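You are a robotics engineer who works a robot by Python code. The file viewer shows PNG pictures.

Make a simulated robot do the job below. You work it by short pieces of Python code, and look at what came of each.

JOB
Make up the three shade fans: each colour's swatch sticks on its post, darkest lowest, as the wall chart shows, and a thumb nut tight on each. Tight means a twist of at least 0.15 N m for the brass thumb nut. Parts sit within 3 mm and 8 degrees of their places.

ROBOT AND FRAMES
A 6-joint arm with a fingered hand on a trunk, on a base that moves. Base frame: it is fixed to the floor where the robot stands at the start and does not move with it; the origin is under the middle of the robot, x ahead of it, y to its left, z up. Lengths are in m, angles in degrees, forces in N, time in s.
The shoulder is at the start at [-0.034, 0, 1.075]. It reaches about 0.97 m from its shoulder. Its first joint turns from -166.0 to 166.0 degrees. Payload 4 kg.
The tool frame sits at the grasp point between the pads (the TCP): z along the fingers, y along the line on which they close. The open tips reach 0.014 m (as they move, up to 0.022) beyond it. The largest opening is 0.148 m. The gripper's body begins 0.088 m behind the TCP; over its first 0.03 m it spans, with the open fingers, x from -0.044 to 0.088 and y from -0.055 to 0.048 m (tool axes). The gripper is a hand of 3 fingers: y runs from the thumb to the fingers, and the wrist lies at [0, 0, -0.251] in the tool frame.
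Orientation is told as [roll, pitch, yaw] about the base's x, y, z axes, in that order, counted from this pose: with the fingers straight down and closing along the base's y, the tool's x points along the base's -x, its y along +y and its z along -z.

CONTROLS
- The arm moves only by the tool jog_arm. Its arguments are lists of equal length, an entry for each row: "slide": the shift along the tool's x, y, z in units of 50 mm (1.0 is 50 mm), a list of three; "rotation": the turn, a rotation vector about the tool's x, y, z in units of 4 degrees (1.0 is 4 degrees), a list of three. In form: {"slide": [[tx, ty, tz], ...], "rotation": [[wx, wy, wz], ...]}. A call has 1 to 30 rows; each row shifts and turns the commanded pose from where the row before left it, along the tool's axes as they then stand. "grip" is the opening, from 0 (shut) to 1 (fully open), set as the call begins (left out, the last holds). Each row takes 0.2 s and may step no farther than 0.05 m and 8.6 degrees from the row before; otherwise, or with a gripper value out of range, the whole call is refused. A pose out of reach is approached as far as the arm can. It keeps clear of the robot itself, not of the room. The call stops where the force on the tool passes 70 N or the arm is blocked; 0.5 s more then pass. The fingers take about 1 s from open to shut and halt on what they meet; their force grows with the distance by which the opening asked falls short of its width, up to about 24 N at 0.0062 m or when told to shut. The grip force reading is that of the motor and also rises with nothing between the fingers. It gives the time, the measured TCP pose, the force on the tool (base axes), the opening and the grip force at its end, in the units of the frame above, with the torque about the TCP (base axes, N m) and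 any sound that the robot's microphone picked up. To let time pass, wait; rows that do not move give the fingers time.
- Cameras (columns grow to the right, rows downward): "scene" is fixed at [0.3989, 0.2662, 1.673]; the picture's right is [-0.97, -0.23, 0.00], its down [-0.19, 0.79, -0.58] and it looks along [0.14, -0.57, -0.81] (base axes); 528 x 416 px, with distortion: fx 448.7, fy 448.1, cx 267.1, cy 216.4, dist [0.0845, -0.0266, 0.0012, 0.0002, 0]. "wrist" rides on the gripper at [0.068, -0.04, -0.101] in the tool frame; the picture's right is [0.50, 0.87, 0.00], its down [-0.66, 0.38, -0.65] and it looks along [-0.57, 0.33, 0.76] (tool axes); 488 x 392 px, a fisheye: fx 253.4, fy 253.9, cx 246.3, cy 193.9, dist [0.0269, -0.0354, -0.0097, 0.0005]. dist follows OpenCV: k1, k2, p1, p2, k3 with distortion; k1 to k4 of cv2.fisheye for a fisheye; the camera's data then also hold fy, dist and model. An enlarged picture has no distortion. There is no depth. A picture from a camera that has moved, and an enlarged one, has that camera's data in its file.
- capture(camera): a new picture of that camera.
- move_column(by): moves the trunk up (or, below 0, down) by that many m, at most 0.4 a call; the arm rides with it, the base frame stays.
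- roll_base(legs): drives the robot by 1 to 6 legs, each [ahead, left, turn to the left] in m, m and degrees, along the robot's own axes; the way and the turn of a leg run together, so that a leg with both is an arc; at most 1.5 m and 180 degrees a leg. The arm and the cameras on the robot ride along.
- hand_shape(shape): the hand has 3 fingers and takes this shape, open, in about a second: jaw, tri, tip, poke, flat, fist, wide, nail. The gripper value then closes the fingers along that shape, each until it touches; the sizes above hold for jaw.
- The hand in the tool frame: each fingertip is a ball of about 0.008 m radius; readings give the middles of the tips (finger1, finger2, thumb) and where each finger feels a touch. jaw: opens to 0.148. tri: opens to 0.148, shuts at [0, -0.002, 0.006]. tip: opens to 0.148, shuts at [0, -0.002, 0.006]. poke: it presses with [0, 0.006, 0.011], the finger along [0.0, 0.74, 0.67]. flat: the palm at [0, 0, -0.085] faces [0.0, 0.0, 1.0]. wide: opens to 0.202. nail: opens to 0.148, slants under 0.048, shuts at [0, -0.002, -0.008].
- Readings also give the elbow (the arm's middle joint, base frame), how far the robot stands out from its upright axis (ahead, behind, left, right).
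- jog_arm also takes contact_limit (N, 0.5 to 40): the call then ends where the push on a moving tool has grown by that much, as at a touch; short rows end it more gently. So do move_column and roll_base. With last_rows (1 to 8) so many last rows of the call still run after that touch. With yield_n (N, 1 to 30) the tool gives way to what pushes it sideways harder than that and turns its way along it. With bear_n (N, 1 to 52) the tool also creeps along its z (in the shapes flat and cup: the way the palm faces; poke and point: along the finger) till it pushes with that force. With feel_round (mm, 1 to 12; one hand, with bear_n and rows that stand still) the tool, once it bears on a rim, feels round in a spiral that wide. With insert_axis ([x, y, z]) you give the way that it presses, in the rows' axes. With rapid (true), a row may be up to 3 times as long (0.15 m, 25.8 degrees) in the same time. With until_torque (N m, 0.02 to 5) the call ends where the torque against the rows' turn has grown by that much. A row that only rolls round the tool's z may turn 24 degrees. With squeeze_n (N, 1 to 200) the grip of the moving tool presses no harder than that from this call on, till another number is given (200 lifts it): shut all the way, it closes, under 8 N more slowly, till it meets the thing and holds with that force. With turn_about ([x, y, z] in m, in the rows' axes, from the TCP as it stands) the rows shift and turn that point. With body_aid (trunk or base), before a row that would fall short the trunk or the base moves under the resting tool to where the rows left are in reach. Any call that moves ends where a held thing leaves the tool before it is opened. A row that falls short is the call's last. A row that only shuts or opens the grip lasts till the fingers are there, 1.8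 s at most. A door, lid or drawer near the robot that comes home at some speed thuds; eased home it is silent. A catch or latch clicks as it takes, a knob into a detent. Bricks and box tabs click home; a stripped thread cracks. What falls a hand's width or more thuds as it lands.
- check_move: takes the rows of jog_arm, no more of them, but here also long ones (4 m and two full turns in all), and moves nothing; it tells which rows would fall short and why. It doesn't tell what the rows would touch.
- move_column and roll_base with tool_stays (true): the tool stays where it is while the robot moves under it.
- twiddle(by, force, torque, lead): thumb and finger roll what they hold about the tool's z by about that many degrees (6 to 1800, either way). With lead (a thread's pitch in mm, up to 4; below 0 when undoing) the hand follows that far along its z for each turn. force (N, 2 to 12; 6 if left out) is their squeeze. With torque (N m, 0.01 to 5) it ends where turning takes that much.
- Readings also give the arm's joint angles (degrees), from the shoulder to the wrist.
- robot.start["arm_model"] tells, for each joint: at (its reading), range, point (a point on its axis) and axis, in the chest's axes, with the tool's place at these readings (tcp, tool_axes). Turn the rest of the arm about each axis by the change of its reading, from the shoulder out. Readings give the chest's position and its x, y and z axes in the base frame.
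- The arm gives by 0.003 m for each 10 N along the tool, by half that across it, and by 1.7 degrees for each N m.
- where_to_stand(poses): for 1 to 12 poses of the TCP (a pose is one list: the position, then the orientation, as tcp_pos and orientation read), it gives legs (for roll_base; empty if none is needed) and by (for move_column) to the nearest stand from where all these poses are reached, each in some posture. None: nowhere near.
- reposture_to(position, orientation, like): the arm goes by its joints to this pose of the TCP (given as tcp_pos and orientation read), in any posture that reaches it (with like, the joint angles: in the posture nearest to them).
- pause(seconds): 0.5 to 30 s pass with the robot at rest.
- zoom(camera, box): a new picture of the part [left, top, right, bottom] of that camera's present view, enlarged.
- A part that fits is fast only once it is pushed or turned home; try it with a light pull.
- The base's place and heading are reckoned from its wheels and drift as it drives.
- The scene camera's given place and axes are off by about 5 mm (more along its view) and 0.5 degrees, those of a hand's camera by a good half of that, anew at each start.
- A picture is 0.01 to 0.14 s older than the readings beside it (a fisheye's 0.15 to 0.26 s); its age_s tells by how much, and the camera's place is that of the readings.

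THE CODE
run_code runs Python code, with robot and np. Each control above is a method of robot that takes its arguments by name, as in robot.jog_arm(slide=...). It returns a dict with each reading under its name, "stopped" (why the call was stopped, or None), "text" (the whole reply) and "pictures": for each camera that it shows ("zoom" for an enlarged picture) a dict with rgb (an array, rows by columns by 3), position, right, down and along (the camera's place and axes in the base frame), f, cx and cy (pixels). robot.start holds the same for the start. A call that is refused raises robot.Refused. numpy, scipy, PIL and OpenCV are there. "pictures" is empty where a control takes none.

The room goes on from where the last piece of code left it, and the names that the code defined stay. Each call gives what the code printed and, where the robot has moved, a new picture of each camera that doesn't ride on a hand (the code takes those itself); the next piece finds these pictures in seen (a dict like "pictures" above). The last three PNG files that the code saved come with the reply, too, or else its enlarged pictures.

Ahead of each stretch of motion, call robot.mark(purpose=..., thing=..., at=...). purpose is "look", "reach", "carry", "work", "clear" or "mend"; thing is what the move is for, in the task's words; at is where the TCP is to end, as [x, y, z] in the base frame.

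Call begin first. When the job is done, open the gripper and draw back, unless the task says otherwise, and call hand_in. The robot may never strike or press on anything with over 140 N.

Request:
begin()

```text
The code runs in /workdir/runs/start0.
time: 0.0
tcp_pos: [0.1571, -0.3851, 1.0503]
orientation: [-0.1, 0.1, 0.0]
force: [0.6, 0.7, -0.5]
ft_torque: [-0.02, 0.0, -0.02]
finger_gap: 0.1479
gripper_force: 0.1
shape: jaw
fingertips: [[0.0709, 0.0412, 0.0061], [-0.0712, 0.041, 0.0054], [0.0008, -0.0817, 0.0058]]
joint angles: [68.5, 7.2, 0.0, 108.0, 10.2, 61.6, -163.1]
elbow: [0.0579, -0.0794, 1.4338]
trunk travel left (down, up): [-0.228, 0.089]
robot x, y, heading: [0.0007, 0.0008, 0.1]
stands out: [0.26, 0.302, 0.353, 0.476]
chest position: [-0.0646, -0.0001, 1.0806]
chest axes: [[0.9859, 0.0, -0.1673], [0.0, 1.0, 0.0], [0.1673, 0.0, 0.9859]]
at 0 s; pictures: scene
```

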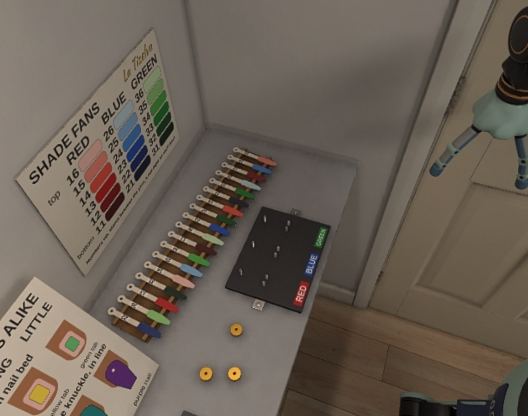

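```python
import numpy as np, cv2
from PIL import Image
s=robot.start
print(s.keys())
print(s['text'] if 'text' in s else '')
print(s['arm_model'])
p=s['pictures']['scene']
print({k:v for k,v in p.items() if k!='rgb'})
def save(n,a): Image.fromarray(np.asarray(a).astype(np.uint8)).save(n)
z=robot.zoom(camera='scene',box=[0,20,200,280]); a=z['pictures']['zoom']; print({k:v for k,v in a.items() if k!='rgb'}, a['rgb'].shape); save('z1.png',a['rgb'])
z=robot.zoom(camera='scene',box=[100,130,290,350]); save('z2.png',z['pictures']['zoom']['rgb'])
z=robot.zoom(camera='scene',box=[210,195,345,325]); save('z3.png',z['pictures']['zoom']['rgb'])
```

```text
dict_keys(['stopped', 'text', 'time', 'tcp_pos', 'orientation', 'force', 'ft_torque', 'finger_gap', 'gripper_force', 'shape', 'fingertips', 'joint angles', 'elbow', 'trunk travel left (down, up)', 'robot x, y, heading', 'stands out', 'chest position', 'chest axes', 'pictures', 'arm_model'])
time: 0.0
tcp_pos: [0.1571, -0.3851, 1.0503]
orientation: [-0.1, 0.1, 0.0]
force: [0.6, 0.7, -0.5]
ft_torque: [-0.02, 0.0, -0.02]
finger_gap: 0.1479
gripper_force: 0.1
shape: jaw
fingertips: [[0.0709, 0.0412, 0.0061], [-0.0712, 0.041, 0.0054], [0.0008, -0.0817, 0.0058]]
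joint angles: [68.5, 7.2, 0.0, 108.0, 10.2, 61.6, -163.1]
elbow: [0.0579, -0.0794, 1.4338]
trunk travel left (down, up): [-0.228, 0.089]
robot x, y, heading: [0.0007, 0.0008, 0.1]
stands out: [0.26, 0.302, 0.353, 0.476]
chest position: [-0.0646, -0.0001, 1.0806]
chest axes: [[0.9859, 0.0, -0.1673], [0.0, 1.0, 0.0], [0.1673, 0.0, 0.9859]]
{'at': [68.47, 7.22, 0.0, 107.96, 10.21, 61.64, -163.07], 'range': [[-164.0, 164.0], [-84.0, 118.0], [0.0, 0.0], [2.0, 147.0], [-164.0, 164.0], [-115.0, 115.0], [-172.0, 172.0]], 'point': [[0.03, 0.0, -0.1675], [0.03, 0.0, 0.0], [0.0352, -0.0131, 0.1114], [0.0611, -0.0788, 0.3667], [0.1038, -0.187, 0.354], [0.1819, -0.3848, 0.2541], [0.1936, -0.3848, 0.1851]], 'axis': [[0.0, 0.0, -1.0], [0.9302, 0.3671, 0.0], [0.0, 0.0, 0.0], [0.9302, 0.3671, 0.0], [0.3322, -0.8419, -0.4253], [0.9431, 0.2911, 0.1605], [0.1677, 0.0, -0.9858]], 'slides': [False, False, False, False, False, False, False], 'tcp': [0.2239, -0.3848, 0.0069], 'tool_axes': [[-0.9858, 0.0001, -0.1677], [0.0001, 1.0, 0.0], [0.1677, 0.0, -0.9858]]}
{'position': array([0.3989, 0.2662, 1.673 ]), 'right': array([-0.9723, -0.2337,  0.    ]), 'down': array([-0.19  ,  0.7906, -0.5821]), 'along': array([ 0.136 , -0.566 , -0.8131]), 'f': 448.7, 'cx': 267.1, 'cy': 216.4, 'fy': 448.1, 'dist': array([ 0.0845, -0.0266,  0.0012,  0.0002,  0.    ]), 'model': 'radial', 'age_s': 0.036}
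{'position': array([0.3989, 0.2662, 1.673 ]), 'right': array([-0.9723, -0.2337,  0.    ]), 'down': array([-0.19  ,  0.7906, -0.5821]), 'along': array([ 0.136 , -0.566 , -0.8131]), 'f': 730.2, 'cx': 438.8, 'cy': 315.3, 'age_s': 0.036} (419, 528, 3)
at 0 s; pictures: z1.png, z2.png, z3.png
```

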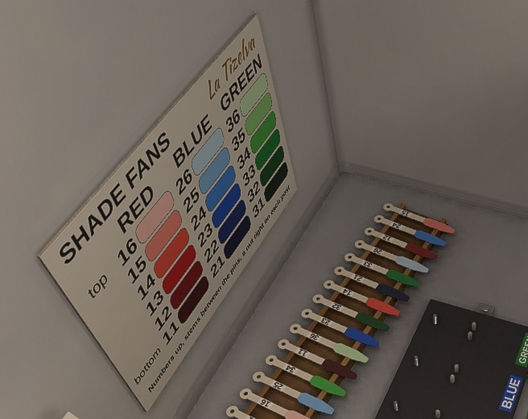

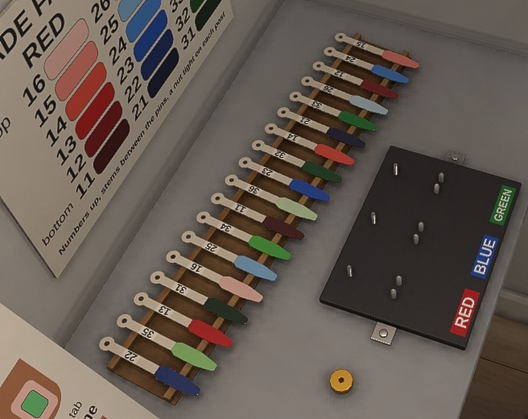

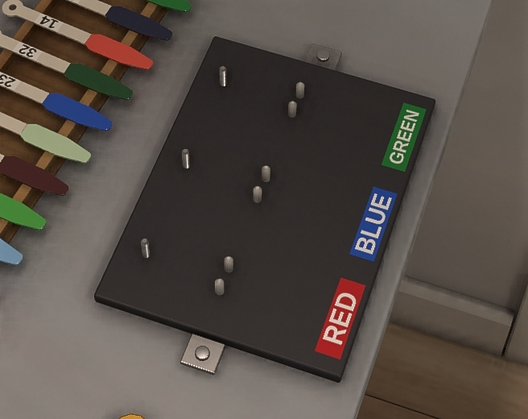

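```python
def zm(box,n=None,cam='scene',up=2):
    z=robot.zoom(camera=cam,box=box); a=z['pictures']['zoom']
    if n:
        im=Image.fromarray(a['rgb']); im=im.resize((im.width*up,im.height*up),Image.BICUBIC); im.save(n)
    return a
a1=zm([70,130,180,275],'z1.png')
a2=zm([100,255,205,345],'z2.png')
a3=zm([155,190,250,280],'z3.png')
```

```text
at 0 s; pictures: z1.png, z2.png, z3.png
```

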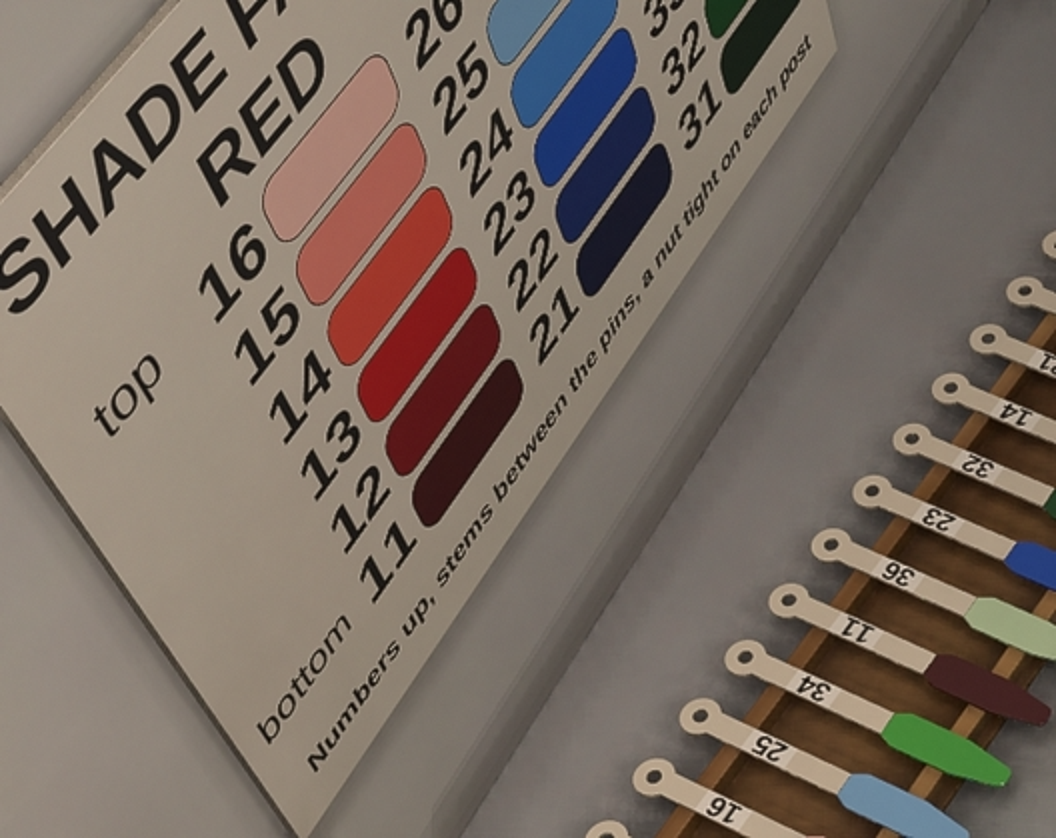

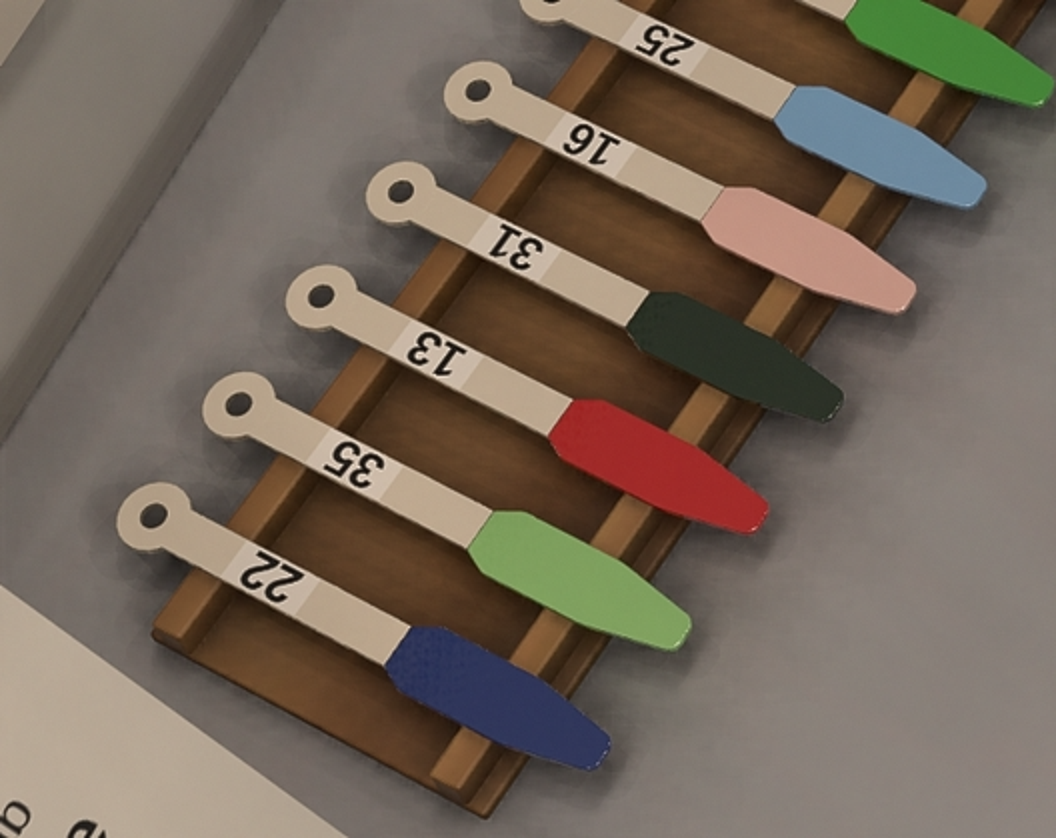

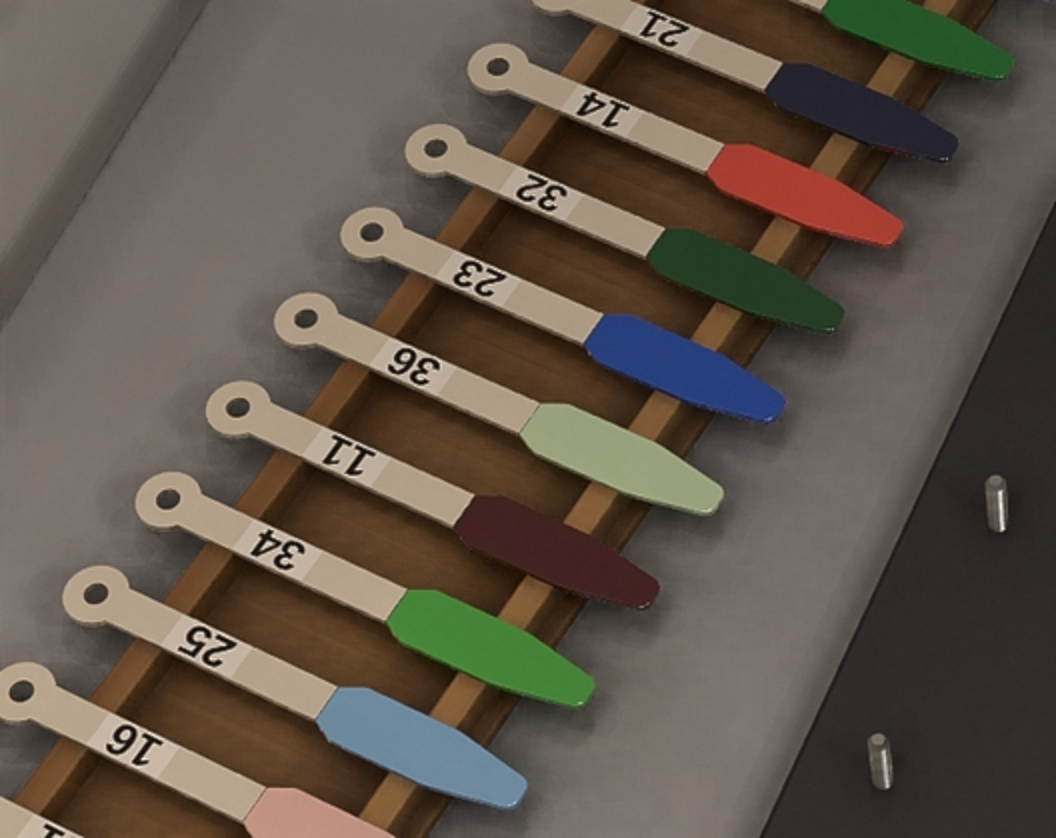

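```python
a4=zm([195,138,285,213],'z1.png')
a5=zm([180,310,265,390],'z2.png')
a6=zm([0,270,250,416],'z3.png')
```

```text
at 0 s; pictures: z1.png, z2.png, z3.png
```

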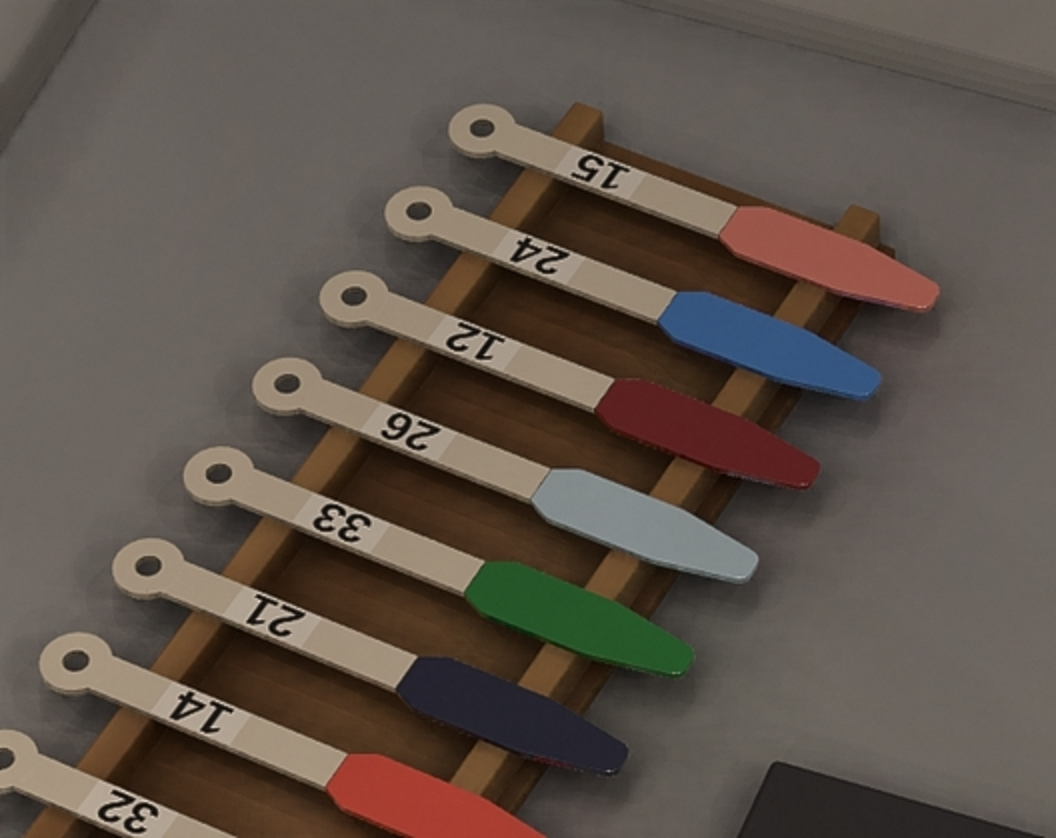

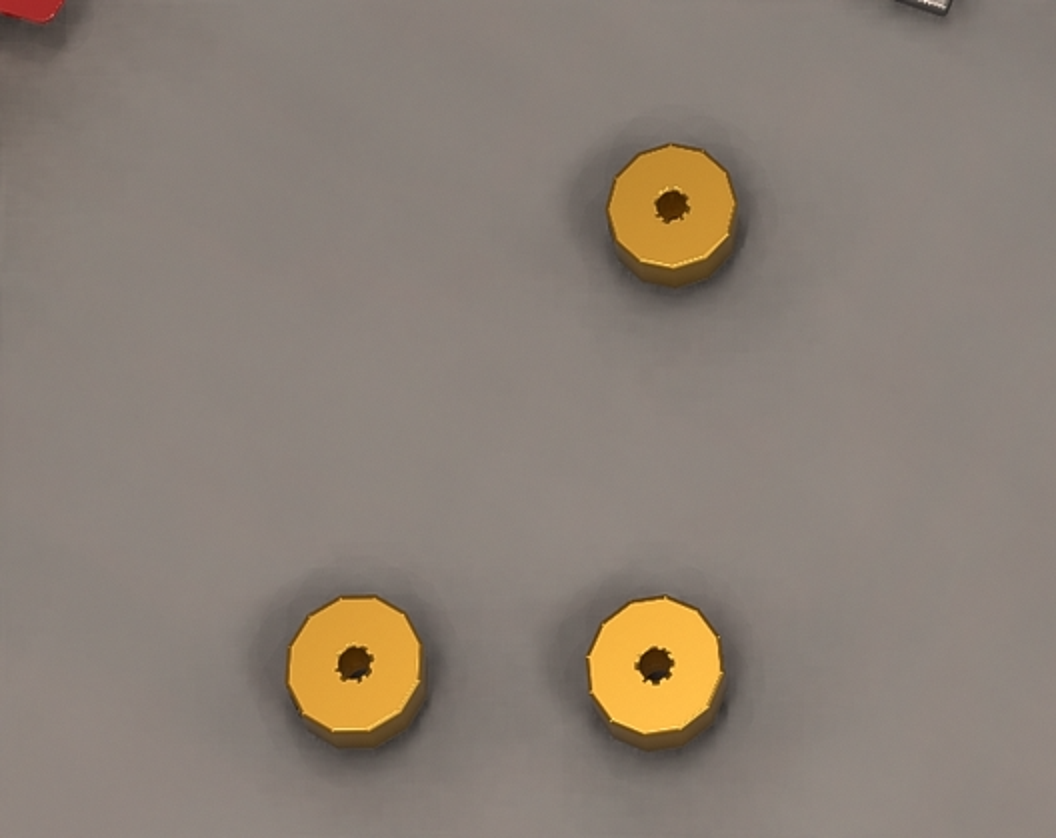

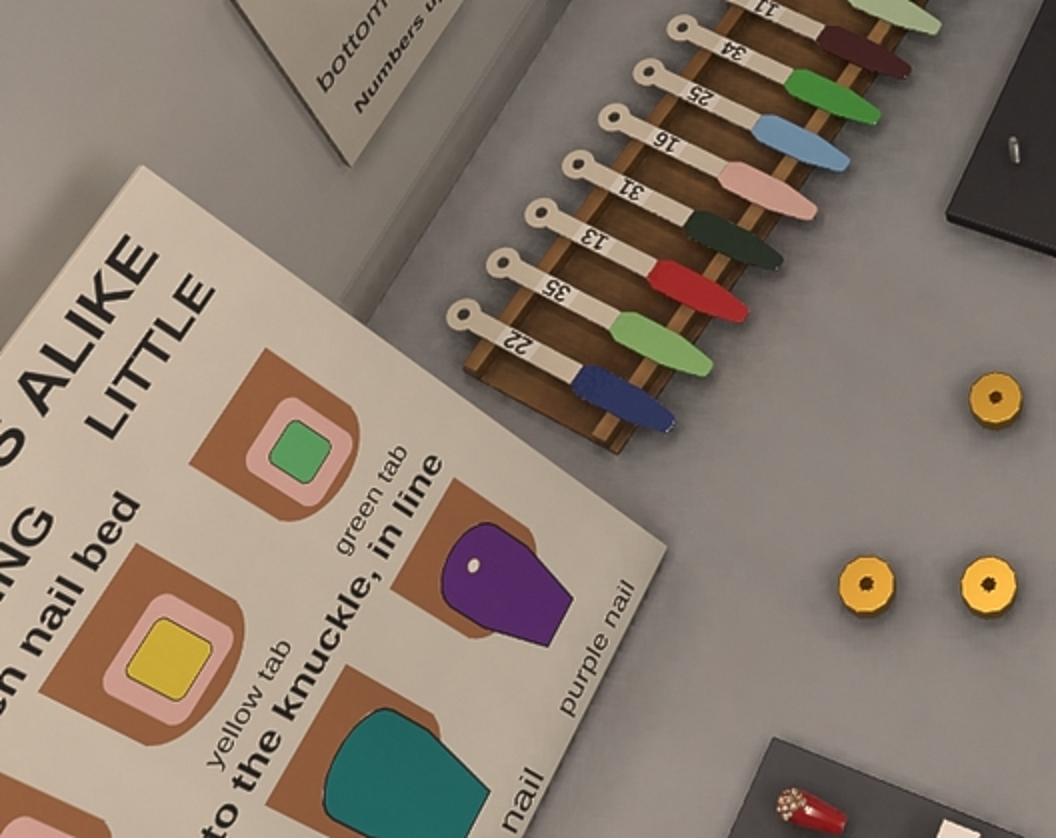

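```python
w=robot.capture(camera='wrist'); W0=w['pictures']['wrist']; print({k:v for k,v in W0.items() if k!='rgb'})
im=Image.fromarray(W0['rgb']); im.resize((im.width*2,im.height*2),Image.BICUBIC).save('w.png')
S0=robot.capture(camera='scene')['pictures']['scene']
im=Image.fromarray(S0['rgb']); im.resize((im.width*2,im.height*2),Image.BICUBIC).save('s.png')
```

```text
{'position': array([ 0.0893, -0.4259,  1.1535]), 'right': array([-0.4995,  0.8663, -0.0014]), 'down': array([0.6544, 0.3784, 0.6547]), 'along': array([ 0.5677,  0.3261, -0.7559]), 'f': 253.4, 'cx': 246.3, 'cy': 193.9, 'fy': 253.9, 'dist': array([ 0.0269, -0.0354, -0.0097,  0.0005]), 'model': 'fisheye', 'age_s': 0.205}
at 0 s; pictures: w.png, s.png
```

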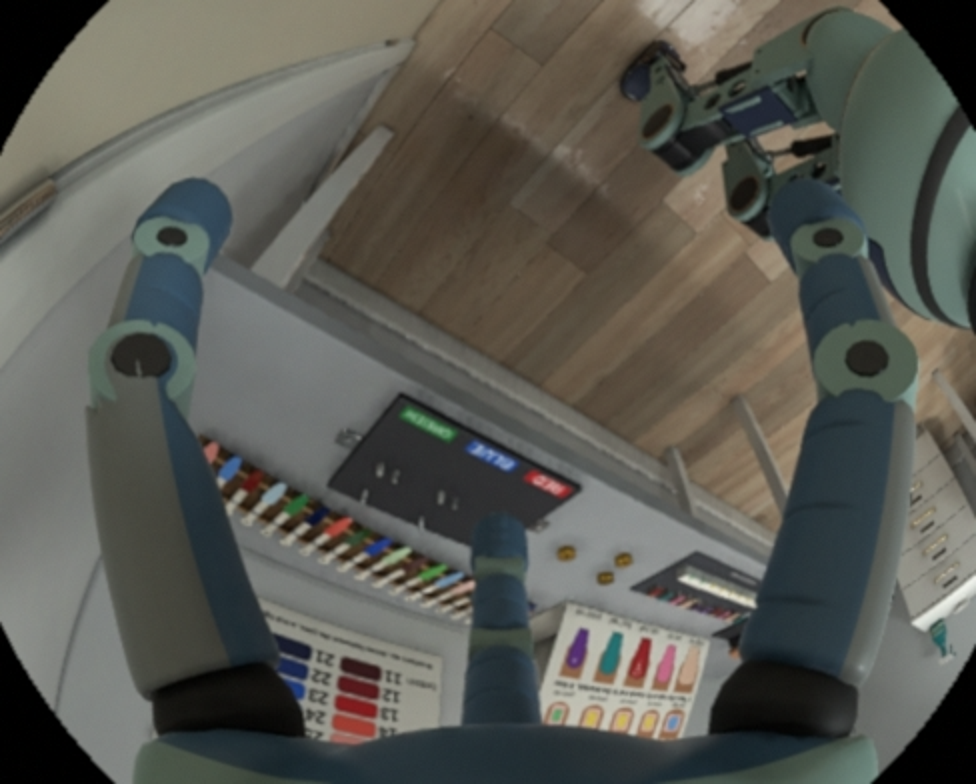

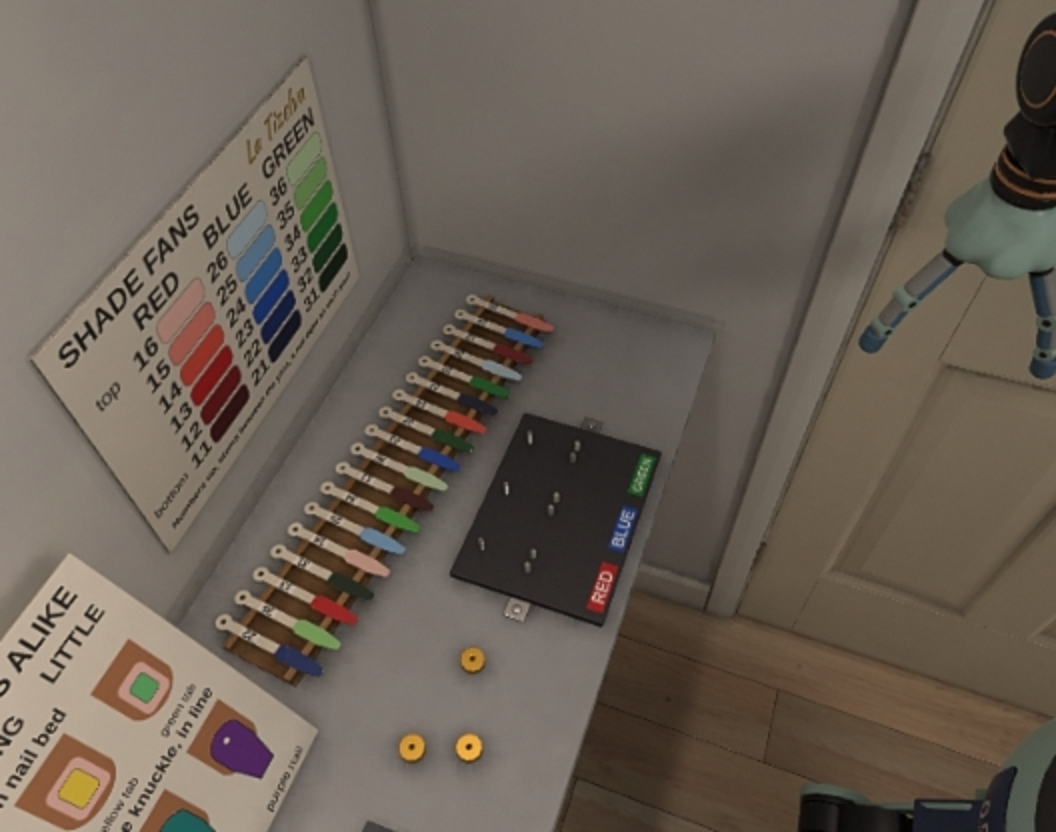

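```python
wb=zm([160,190,300,280],'z1.png',cam='wrist'); print({k:v for k,v in wb.items() if k!='rgb'},wb['rgb'].shape)
wr=zm([95,210,245,315],'z2.png',cam='wrist'); print({k:v for k,v in wr.items() if k!='rgb'})
sb=zm([215,200,340,320],'z3.png'); print({k:v for k,v in sb.items() if k!='rgb'})
```

```text
{'position': array([ 0.0893, -0.4259,  1.1535]), 'right': array([-0.4995,  0.8663, -0.0014]), 'down': array([0.6544, 0.3784, 0.6547]), 'along': array([ 0.5677,  0.3261, -0.7559]), 'f': 826.0, 'cx': 303.3, 'cy': 99.4, 'age_s': 0.205} (488, 488, 3)
{'position': array([ 0.0893, -0.4259,  1.1535]), 'right': array([-0.4995,  0.8663, -0.0014]), 'down': array([0.6544, 0.3784, 0.6547]), 'along': array([ 0.5677,  0.3261, -0.7559]), 'f': 657.9, 'cx': 491.2, 'cy': 26.7, 'age_s': 0.205}
{'position': array([0.3989, 0.2662, 1.673 ]), 'right': array([-0.9723, -0.2337,  0.    ]), 'down': array([-0.19  ,  0.7906, -0.5821]), 'along': array([ 0.136 , -0.566 , -0.8131]), 'f': 1569.8, 'cx': 227.7, 'cy': 57.5, 'age_s': 0.036}
at 0 s; pictures: z1.png, z2.png, z3.png
```

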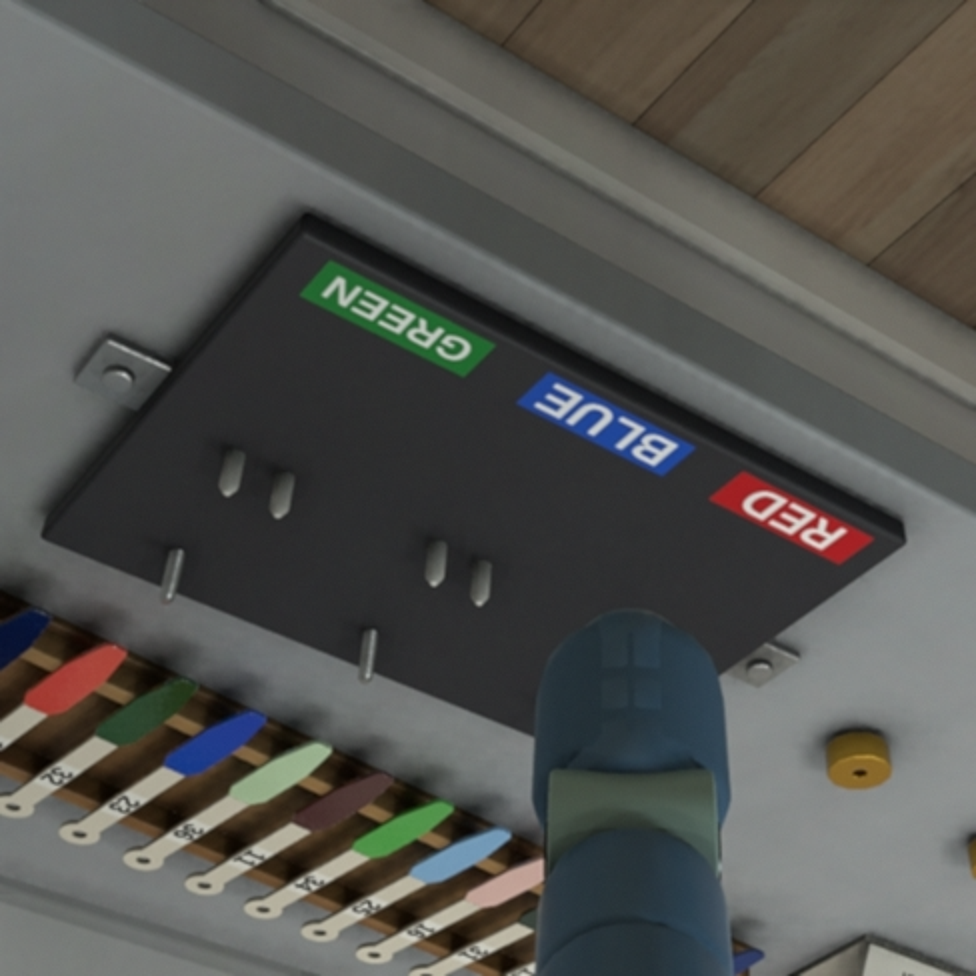

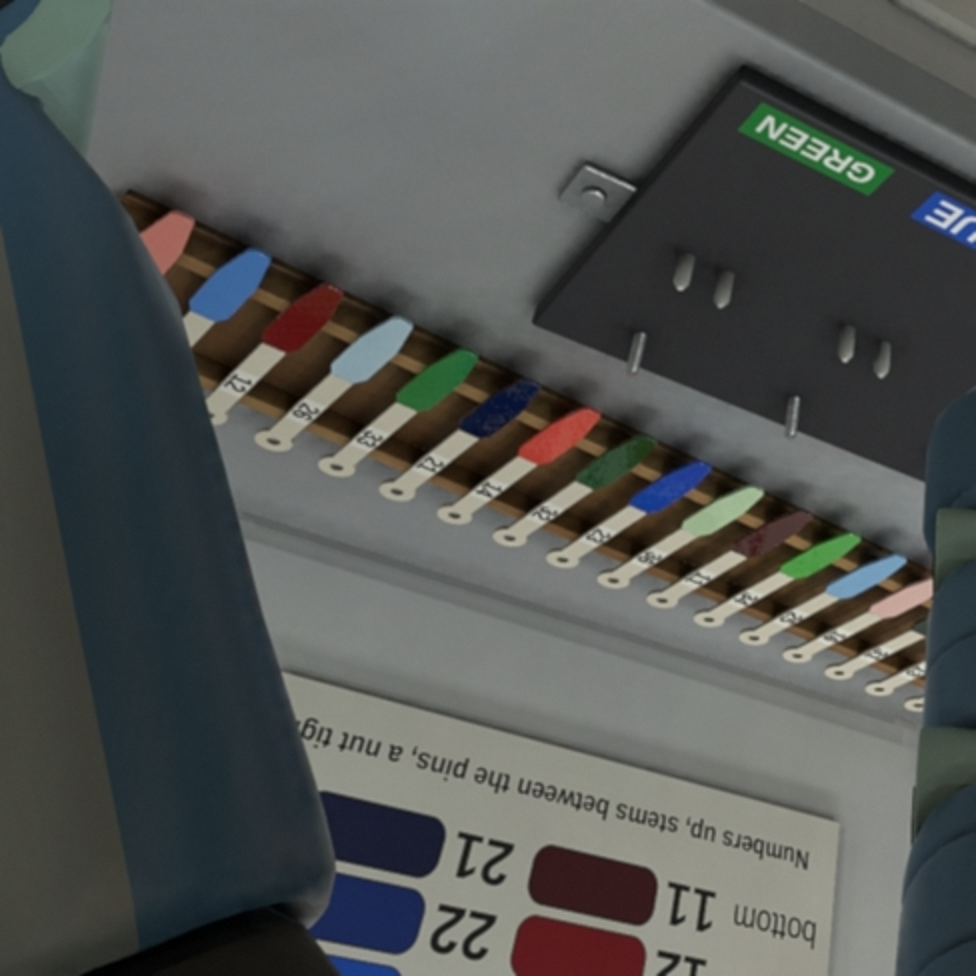

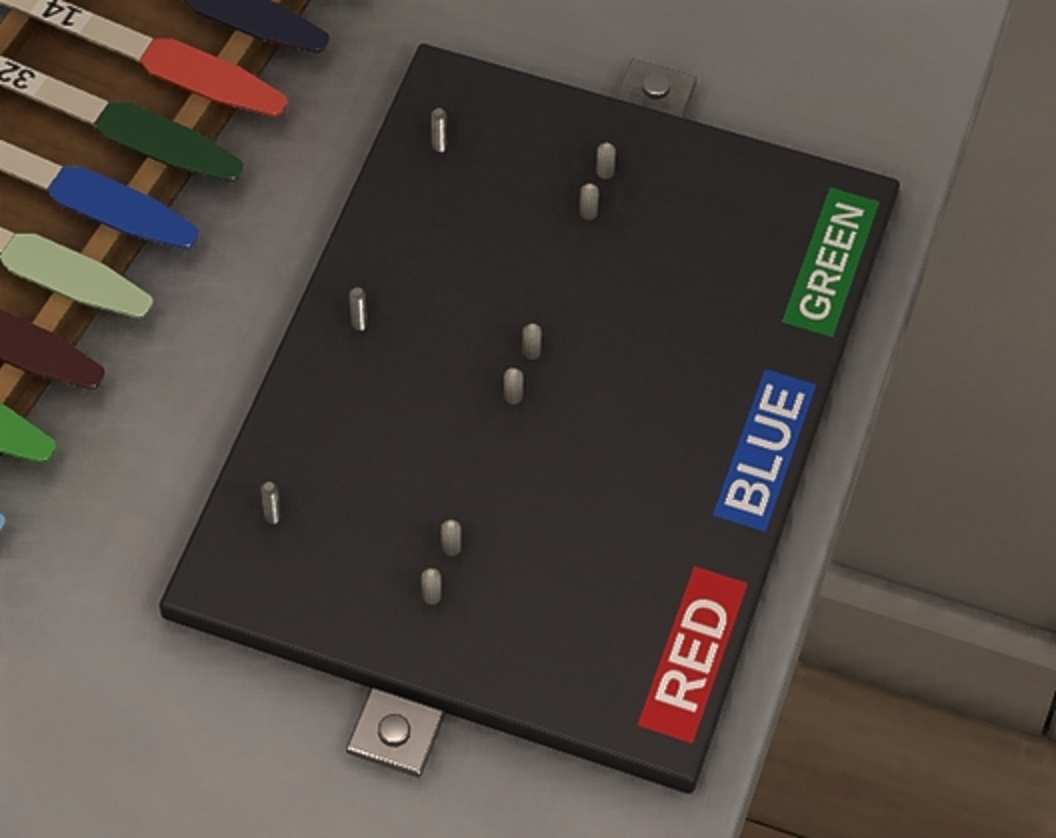

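```python
np.set_printoptions(precision=4,suppress=True,linewidth=160)
def ray(c,u,v,up=1):
    u=(u+0.5)/up-0.5; v=(v+0.5)/up-0.5
    fx=c['f']; fy=c.get('fy',fx)
    if 'dist' in c:
        K=np.array([[fx,0,c['cx']],[0,fy,c['cy']],[0,0,1.]])
        pt=np.array([[[u,v]]],float)
        if c['model']=='fisheye': x,y=cv2.fisheye.undistortPoints(pt,K,np.array(c['dist'][:4]))[0,0]
        else: x,y=cv2.undistortPoints(pt,K,np.array(c['dist']))[0,0]
    else: x=(u-c['cx'])/fx; y=(v-c['cy'])/fy
    d=x*np.array(c['right'])+y*np.array(c['down'])+np.array(c['along'])
    return np.array(c['position'],float),d/np.linalg.norm(d)
def tri(rays):
    A=np.zeros((3,3));b=np.zeros(3)
    for o,d in rays:
        M=np.eye(3)-np.outer(d,d);A+=M;b+=M@o
    p=np.linalg.solve(A,b)
    return p,[round(float(np.linalg.norm((np.eye(3)-np.outer(d,d))@(p-o)))*1000,2) for o,d in rays]
def onz(r,z):
    o,d=r; return o+d*(z-o[2])/d[2]
def proj(c,P,up=1):
    q=np.asarray(P)-np.array(c['position']); x=q@c['right'];y=q@c['down'];z=q@c['along']
    fx=c['f']; fy=c.get('fy',fx)
    if 'dist' in c:
        K=np.array([[fx,0,c['cx']],[0,fy,c['cy']],[0,0,1.]])
        if c['model']=='fisheye': u,v=cv2.fisheye.distortPoints(np.array([[[x/z,y/z]]]),K,np.array(c['dist'][:4]))[0,0]
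        else: u,v=cv2.projectPoints(np.array([[x,y,z]]),np.zeros(3),np.zeros(3),K,np.array(c['dist']))[0][0,0]
    else: u=fx*x/z+c['cx'];v=fy*y/z+c['cy']
    return np.array([(u+0.5)*up-0.5,(v+0.5)*up-0.5])
pairs={'Gtop':((439,112),(167,599)),'Gbase':((440,148),(177,553)),'Btop':((357,292),(366,677)),'Bbase':((360,327),(370,633)),
'Gp1top':((606,146),(228,495)),'Gp2top':((589,187),(279,517)),'Bp1top':((531,327),(434,586)),'Bp2top':((513,372),(480,605)),
'Gp1base':((606,172),(236,456)),
'c_far_back':((422,44),(43,537)),'c_far_front':((899,181),(303,227)),'c_near_front':((694,783),(905,541)),'screwfar':((656,86),(118,378)),'screwnear':((394,727),(759,668))}
for k,(a,b) in pairs.items(): print(k,*tri([ray(sb,*a,2),ray(wb,*b,2)]))
print('nut',*tri([ray(a5,672,205,2),ray(wb,860,772,2)]))
for k,(c,a,b) in {'26':(a4,(287,383),(274,440)),'33':(a4,(218,473),(337,466)),'21':(a4,(148,566),(398,491)),'14':(a3,(498,67),(455,515)),'23':(a3,(371,232),(563,559)),'11':(a3,(238,407),(662,600)),'25':(a3,(96,594),(755,637)),'31':(a2,(400,191),(840,672))}.items():
    print(k,*tri([ray(c,*a,2),ray(wr,*b,2)]))
```

```text
Gtop [ 0.5477 -0.3234  0.8316] [3.67, 3.67]
Gbase [ 0.5477 -0.3231  0.8126] [4.53, 4.53]
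Btop [ 0.5565 -0.2488  0.8314] [3.59, 3.59]
Bbase [ 0.5564 -0.2484  0.813 ] [4.76, 4.76]
Gp1top [ 0.4916 -0.3248  0.8287] [3.72, 3.72]
Gp2top [ 0.4936 -0.3073  0.8289] [3.64, 3.64]
Bp1top [ 0.5004 -0.2503  0.8295] [3.84, 3.84]
Bp2top [ 0.5022 -0.2327  0.8296] [3.76, 3.76]
Gp1base [ 0.4912 -0.325   0.8136] [3.83, 3.83]
c_far_back [ 0.5638 -0.3644  0.8116] [4.06, 4.06]
c_far_front [ 0.3952 -0.3449  0.8108] [2.66, 2.66]
c_near_front [ 0.4217 -0.1175  0.8133] [3.43, 3.43]
screwfar [ 0.4823 -0.368   0.8076] [3.67, 3.67]
screwnear [ 0.5116 -0.1159  0.81  ] [3.38, 3.38]
nut [ 0.5404 -0.0508  0.8177] [3.84, 3.84]
26 [ 0.6962 -0.4401  0.8171] [5.04, 5.04]
33 [ 0.7034 -0.4108  0.8172] [5.08, 5.08]
21 [ 0.7103 -0.3813  0.8176] [5.08, 5.08]
14 [ 0.7174 -0.3522  0.818 ] [5.2, 5.2]
23 [ 0.7319 -0.294   0.8181] [5.18, 5.18]
11 [ 0.7459 -0.2359  0.8186] [5.37, 5.37]
25 [ 0.7599 -0.1774  0.8187] [5.22, 5.22]
31 [ 0.7742 -0.1193  0.8191] [5.13, 5.13]
at 0 s; pictures: none, as the robot has not moved
```

```python
def rect(c,org,ex,ey,xr,yr,res=0.0002):
    xs=np.arange(xr[0],xr[1],res); ys=np.arange(yr[1],yr[0],-res)
    X,Y=np.meshgrid(xs,ys)
    P=np.asarray(org)+X[...,None]*np.asarray(ex)+Y[...,None]*np.asarray(ey)
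    q=P-np.array(c['position']); x=q@c['right'];y=q@c['down'];z=q@c['along']
    u=c['f']*x/z+c['cx'];v=c['f']*y/z+c['cy']
    return cv2.remap(c['rgb'],u.astype(np.float32),v.astype(np.float32),cv2.INTER_CUBIC)
def grid(im,xr,yr,res,step=0.01):
    im=im.copy()
    for x in np.arange(np.ceil(xr[0]/step)*step,xr[1],step):
        u=int(round((x-xr[0])/res)); cv2.line(im,(u,0),(u,12),(255,255,0),1); cv2.putText(im,'%d'%round(x*1000),(u+2,22),0,0.35,(255,255,0),1)
        for y in np.arange(np.ceil(yr[0]/step)*step,yr[1],step):
            v=int(round((yr[1]-y)/res)); cv2.circle(im,(u,v),1,(255,0,255),-1)
    for y in np.arange(np.ceil(yr[0]/step)*step,yr[1],step):
        v=int(round((yr[1]-y)/res)); cv2.line(im,(0,v),(12,v),(255,255,0),1); cv2.putText(im,'%d'%round(y*1000),(14,v+3),0,0.35,(255,255,0),1)
    return im
e13=onz(ray(a2,321,295,2),0.819); t13=onz(ray(a2,762,517,2),0.819)
ex=(t13-e13);print(np.linalg.norm(ex),np.degrees(np.arctan2(-ex[1],-ex[0])));ex/=np.linalg.norm(ex);ey=np.cross([0,0,1],ex)
b=zm([100,275,188,345])
xr=(-0.02,0.14);yr=(-0.09,0.045)
save('z1.png',grid(rect(b,e13,ex,ey,xr,yr,0.00015),xr,yr,0.00015))
h=zm([420,90,528,200],'z2.png')
b2=zm([225,235,290,300],'z3.png')
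```

```text
0.11821656425773278 -13.392001925221022
at 0 s; pictures: z1.png, z2.png, z3.png
```

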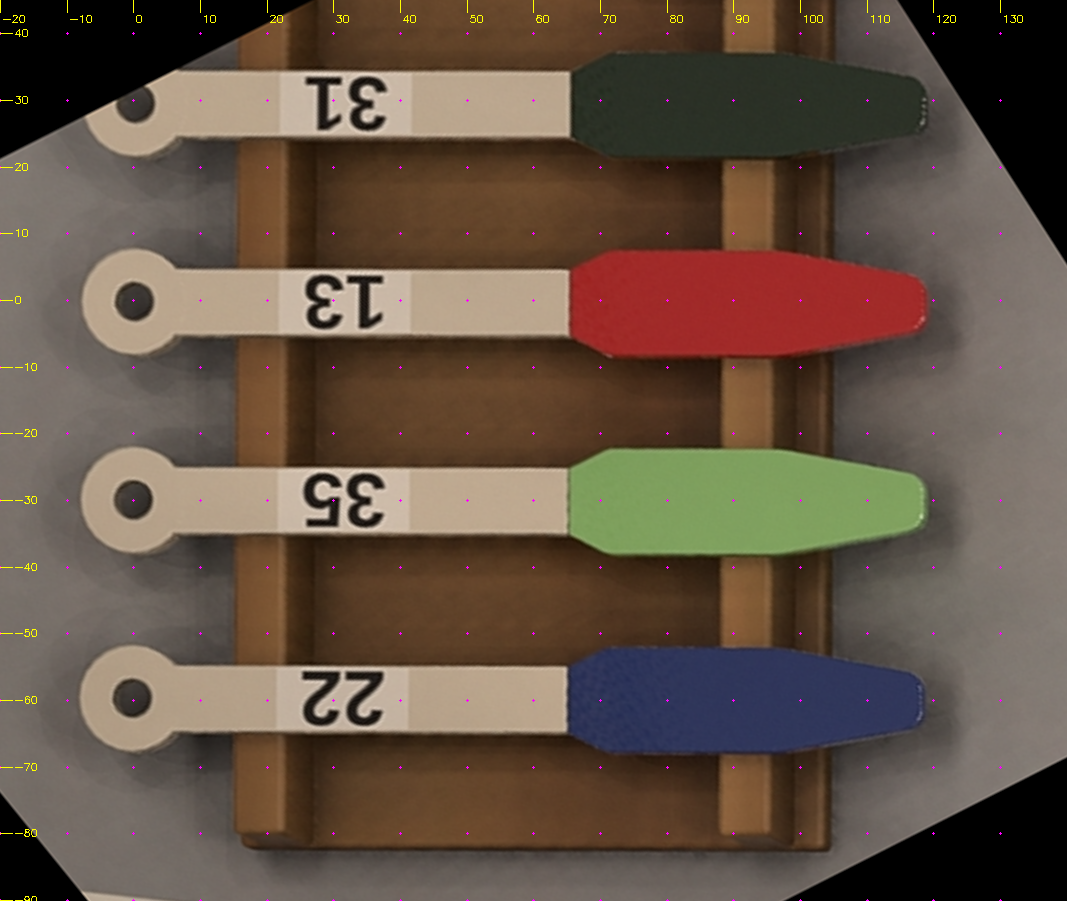

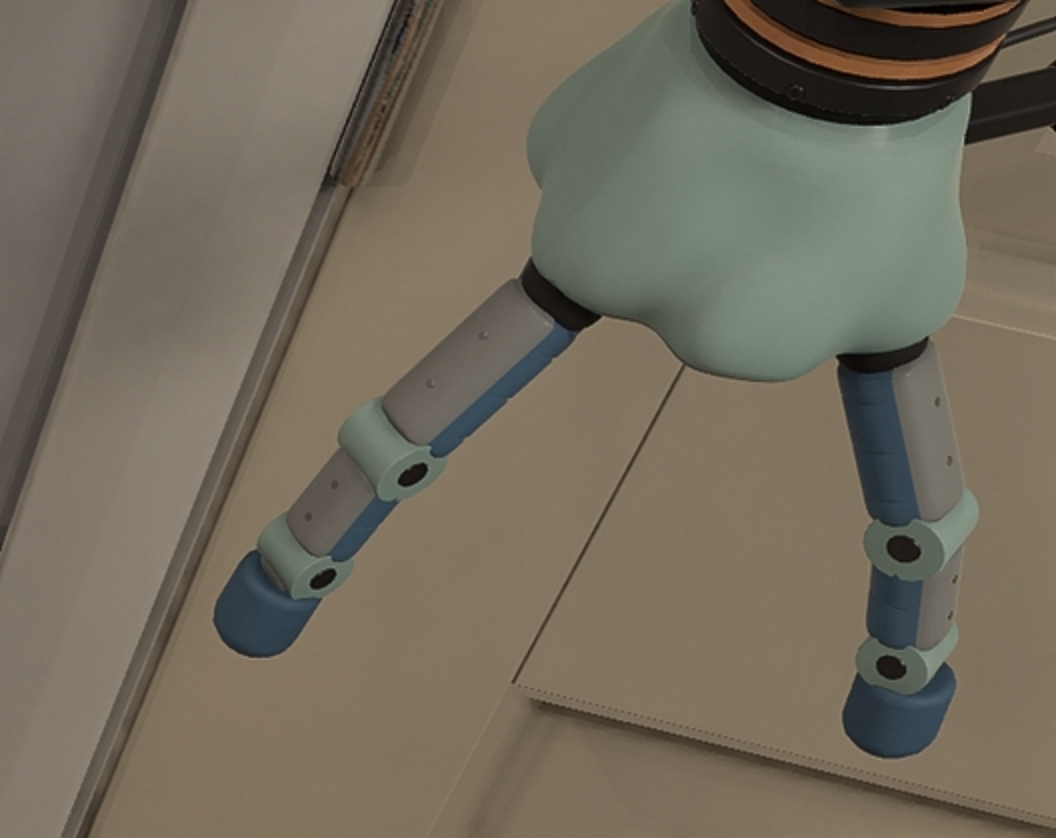

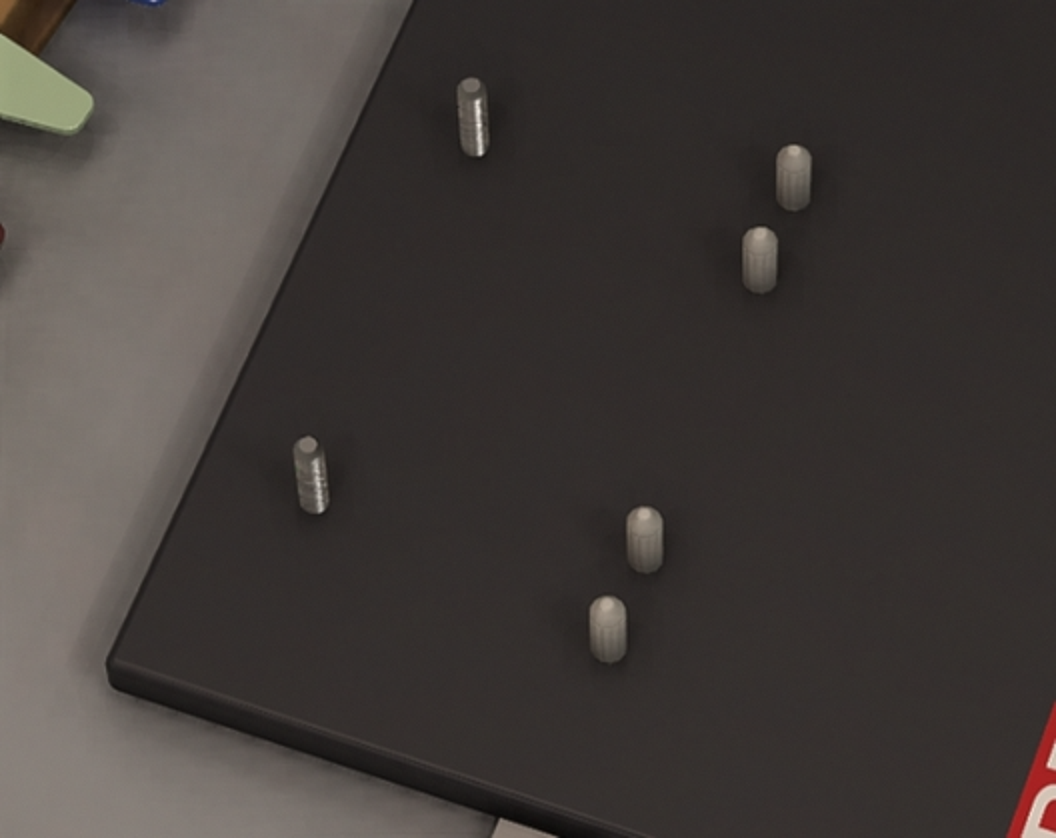

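```python
zt=0.803
for n,(u,v) in {'corner':(410,258),'wall_near':(185,600),'sidewall_front':(714,333),'edge1':(640,555),'edge2':(556,828),'chart2_br':(318,733)}.items(): print(n,onz(ray(S0,u,v,2),zt))
print('chart2 br',tri([ray(S0,318,733,2),ray(W0,567,603,2)]))
print('chart1 bl',tri([ray(S0,170,551,2),ray(W0,441,658,2)]))
wc=zm([255,280,375,375],'z1.png',cam='wrist')
wd=zm([230,20,488,330],'z2.png',cam='wrist')
for n,(u,v) in {'n1':(672,205),'n2':(355,663),'n3':(655,665)}.items(): print(n,onz(ray(a5,u,v,2),0.814))
print('nut dia',np.linalg.norm(onz(ray(a5,608,208,2),0.814)-onz(ray(a5,736,205,2),0.814)))
print(onz(ray(a4,482,128,2),0.817),onz(ray(a2,153,516,2),0.817))
for yaw in (-13.4,166.6):
    poses=[[0.635,-0.517,0.825,0,0,yaw],[0.748,-0.02,0.825,0,0,yaw],[0.635,-0.517,0.88,0,0,yaw],[0.748,-0.02,0.88,0,0,yaw],[0.5,-0.317,0.84,0,0,yaw+6],[0.52,-0.17,0.84,0,0,yaw+6],[0.54,0.05,0.82,0,0,yaw]]
    print(robot.where_to_stand(poses=poses))
```

```text
corner [ 0.7813 -0.5889  0.803 ]
wall_near [ 0.8479 -0.0474  0.803 ]
sidewall_front [ 0.3567 -0.5485  0.803 ]
edge1 [ 0.3955 -0.2082  0.803 ]
edge2 [0.4242 0.0792 0.803 ]
chart2_br [0.6629 0.05   0.803 ]
chart2 br (array([0.6666, 0.0467, 0.8095]), [6.98, 6.98])
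chart1 bl (array([ 0.8601, -0.0764,  0.8645]), [6.41, 6.41])
n1 [ 0.538  -0.0494  0.814 ]
n2 [0.5695 0.0452 0.814 ]
n3 [0.5177 0.0332 0.814 ]
nut dia 0.02398082031228057
[ 0.6722 -0.5207  0.817 ] [ 0.7921 -0.0286  0.817 ]
{'stopped': None, 'text': 'legs: [[0.225, -0.15, 0.0]]\nby: 0.0', 'legs': [[0.225, -0.15, 0.0]], 'by': 0.0, 'pictures': {}}
{'stopped': None, 'text': 'legs: [[0.225, -0.15, 0.0]]\nby: 0.0', 'legs': [[0.225, -0.15, 0.0]], 'by': 0.0, 'pictures': {}}
at 0 s; pictures: scene, z1.png, z2.png
```

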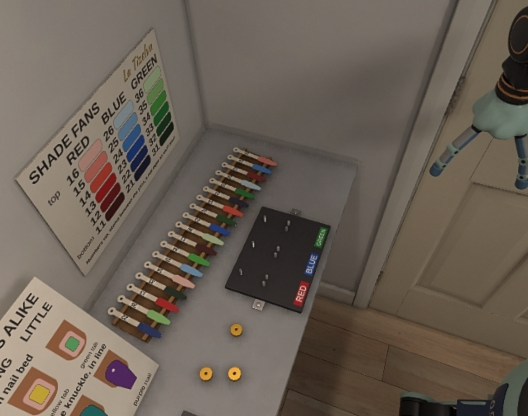

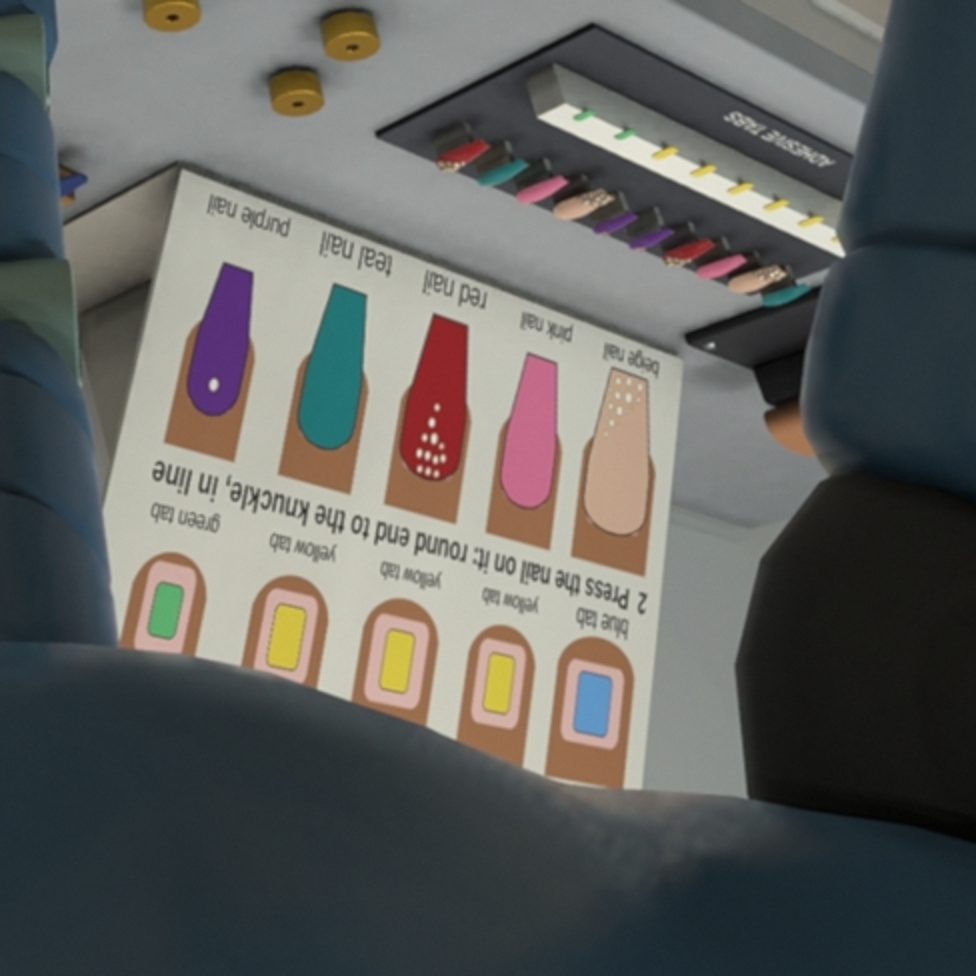

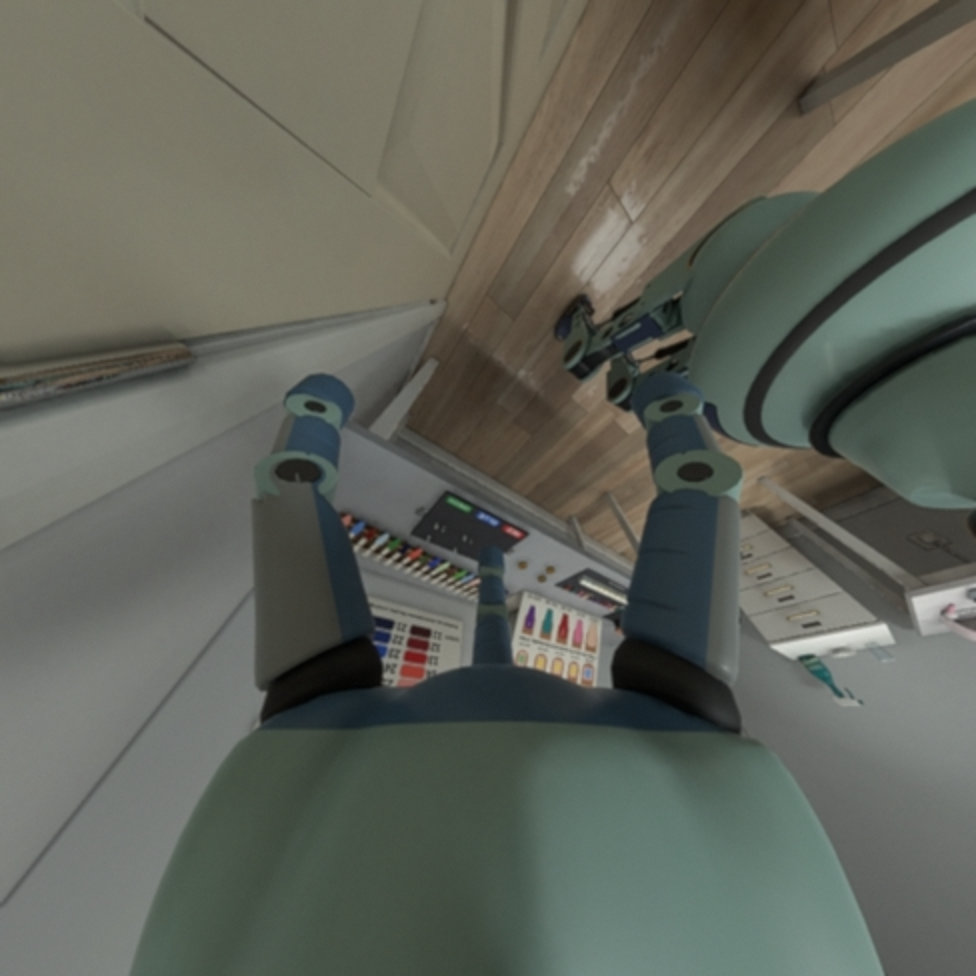

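```python
r1=zm([380,330,528,416],'z1.png')
r2=zm([300,0,488,170],'z2.png',cam='wrist')
r3=zm([50,75,135,160],'z3.png',cam='wrist')
```

```text
at 0 s; pictures: z1.png, z2.png, z3.png
```

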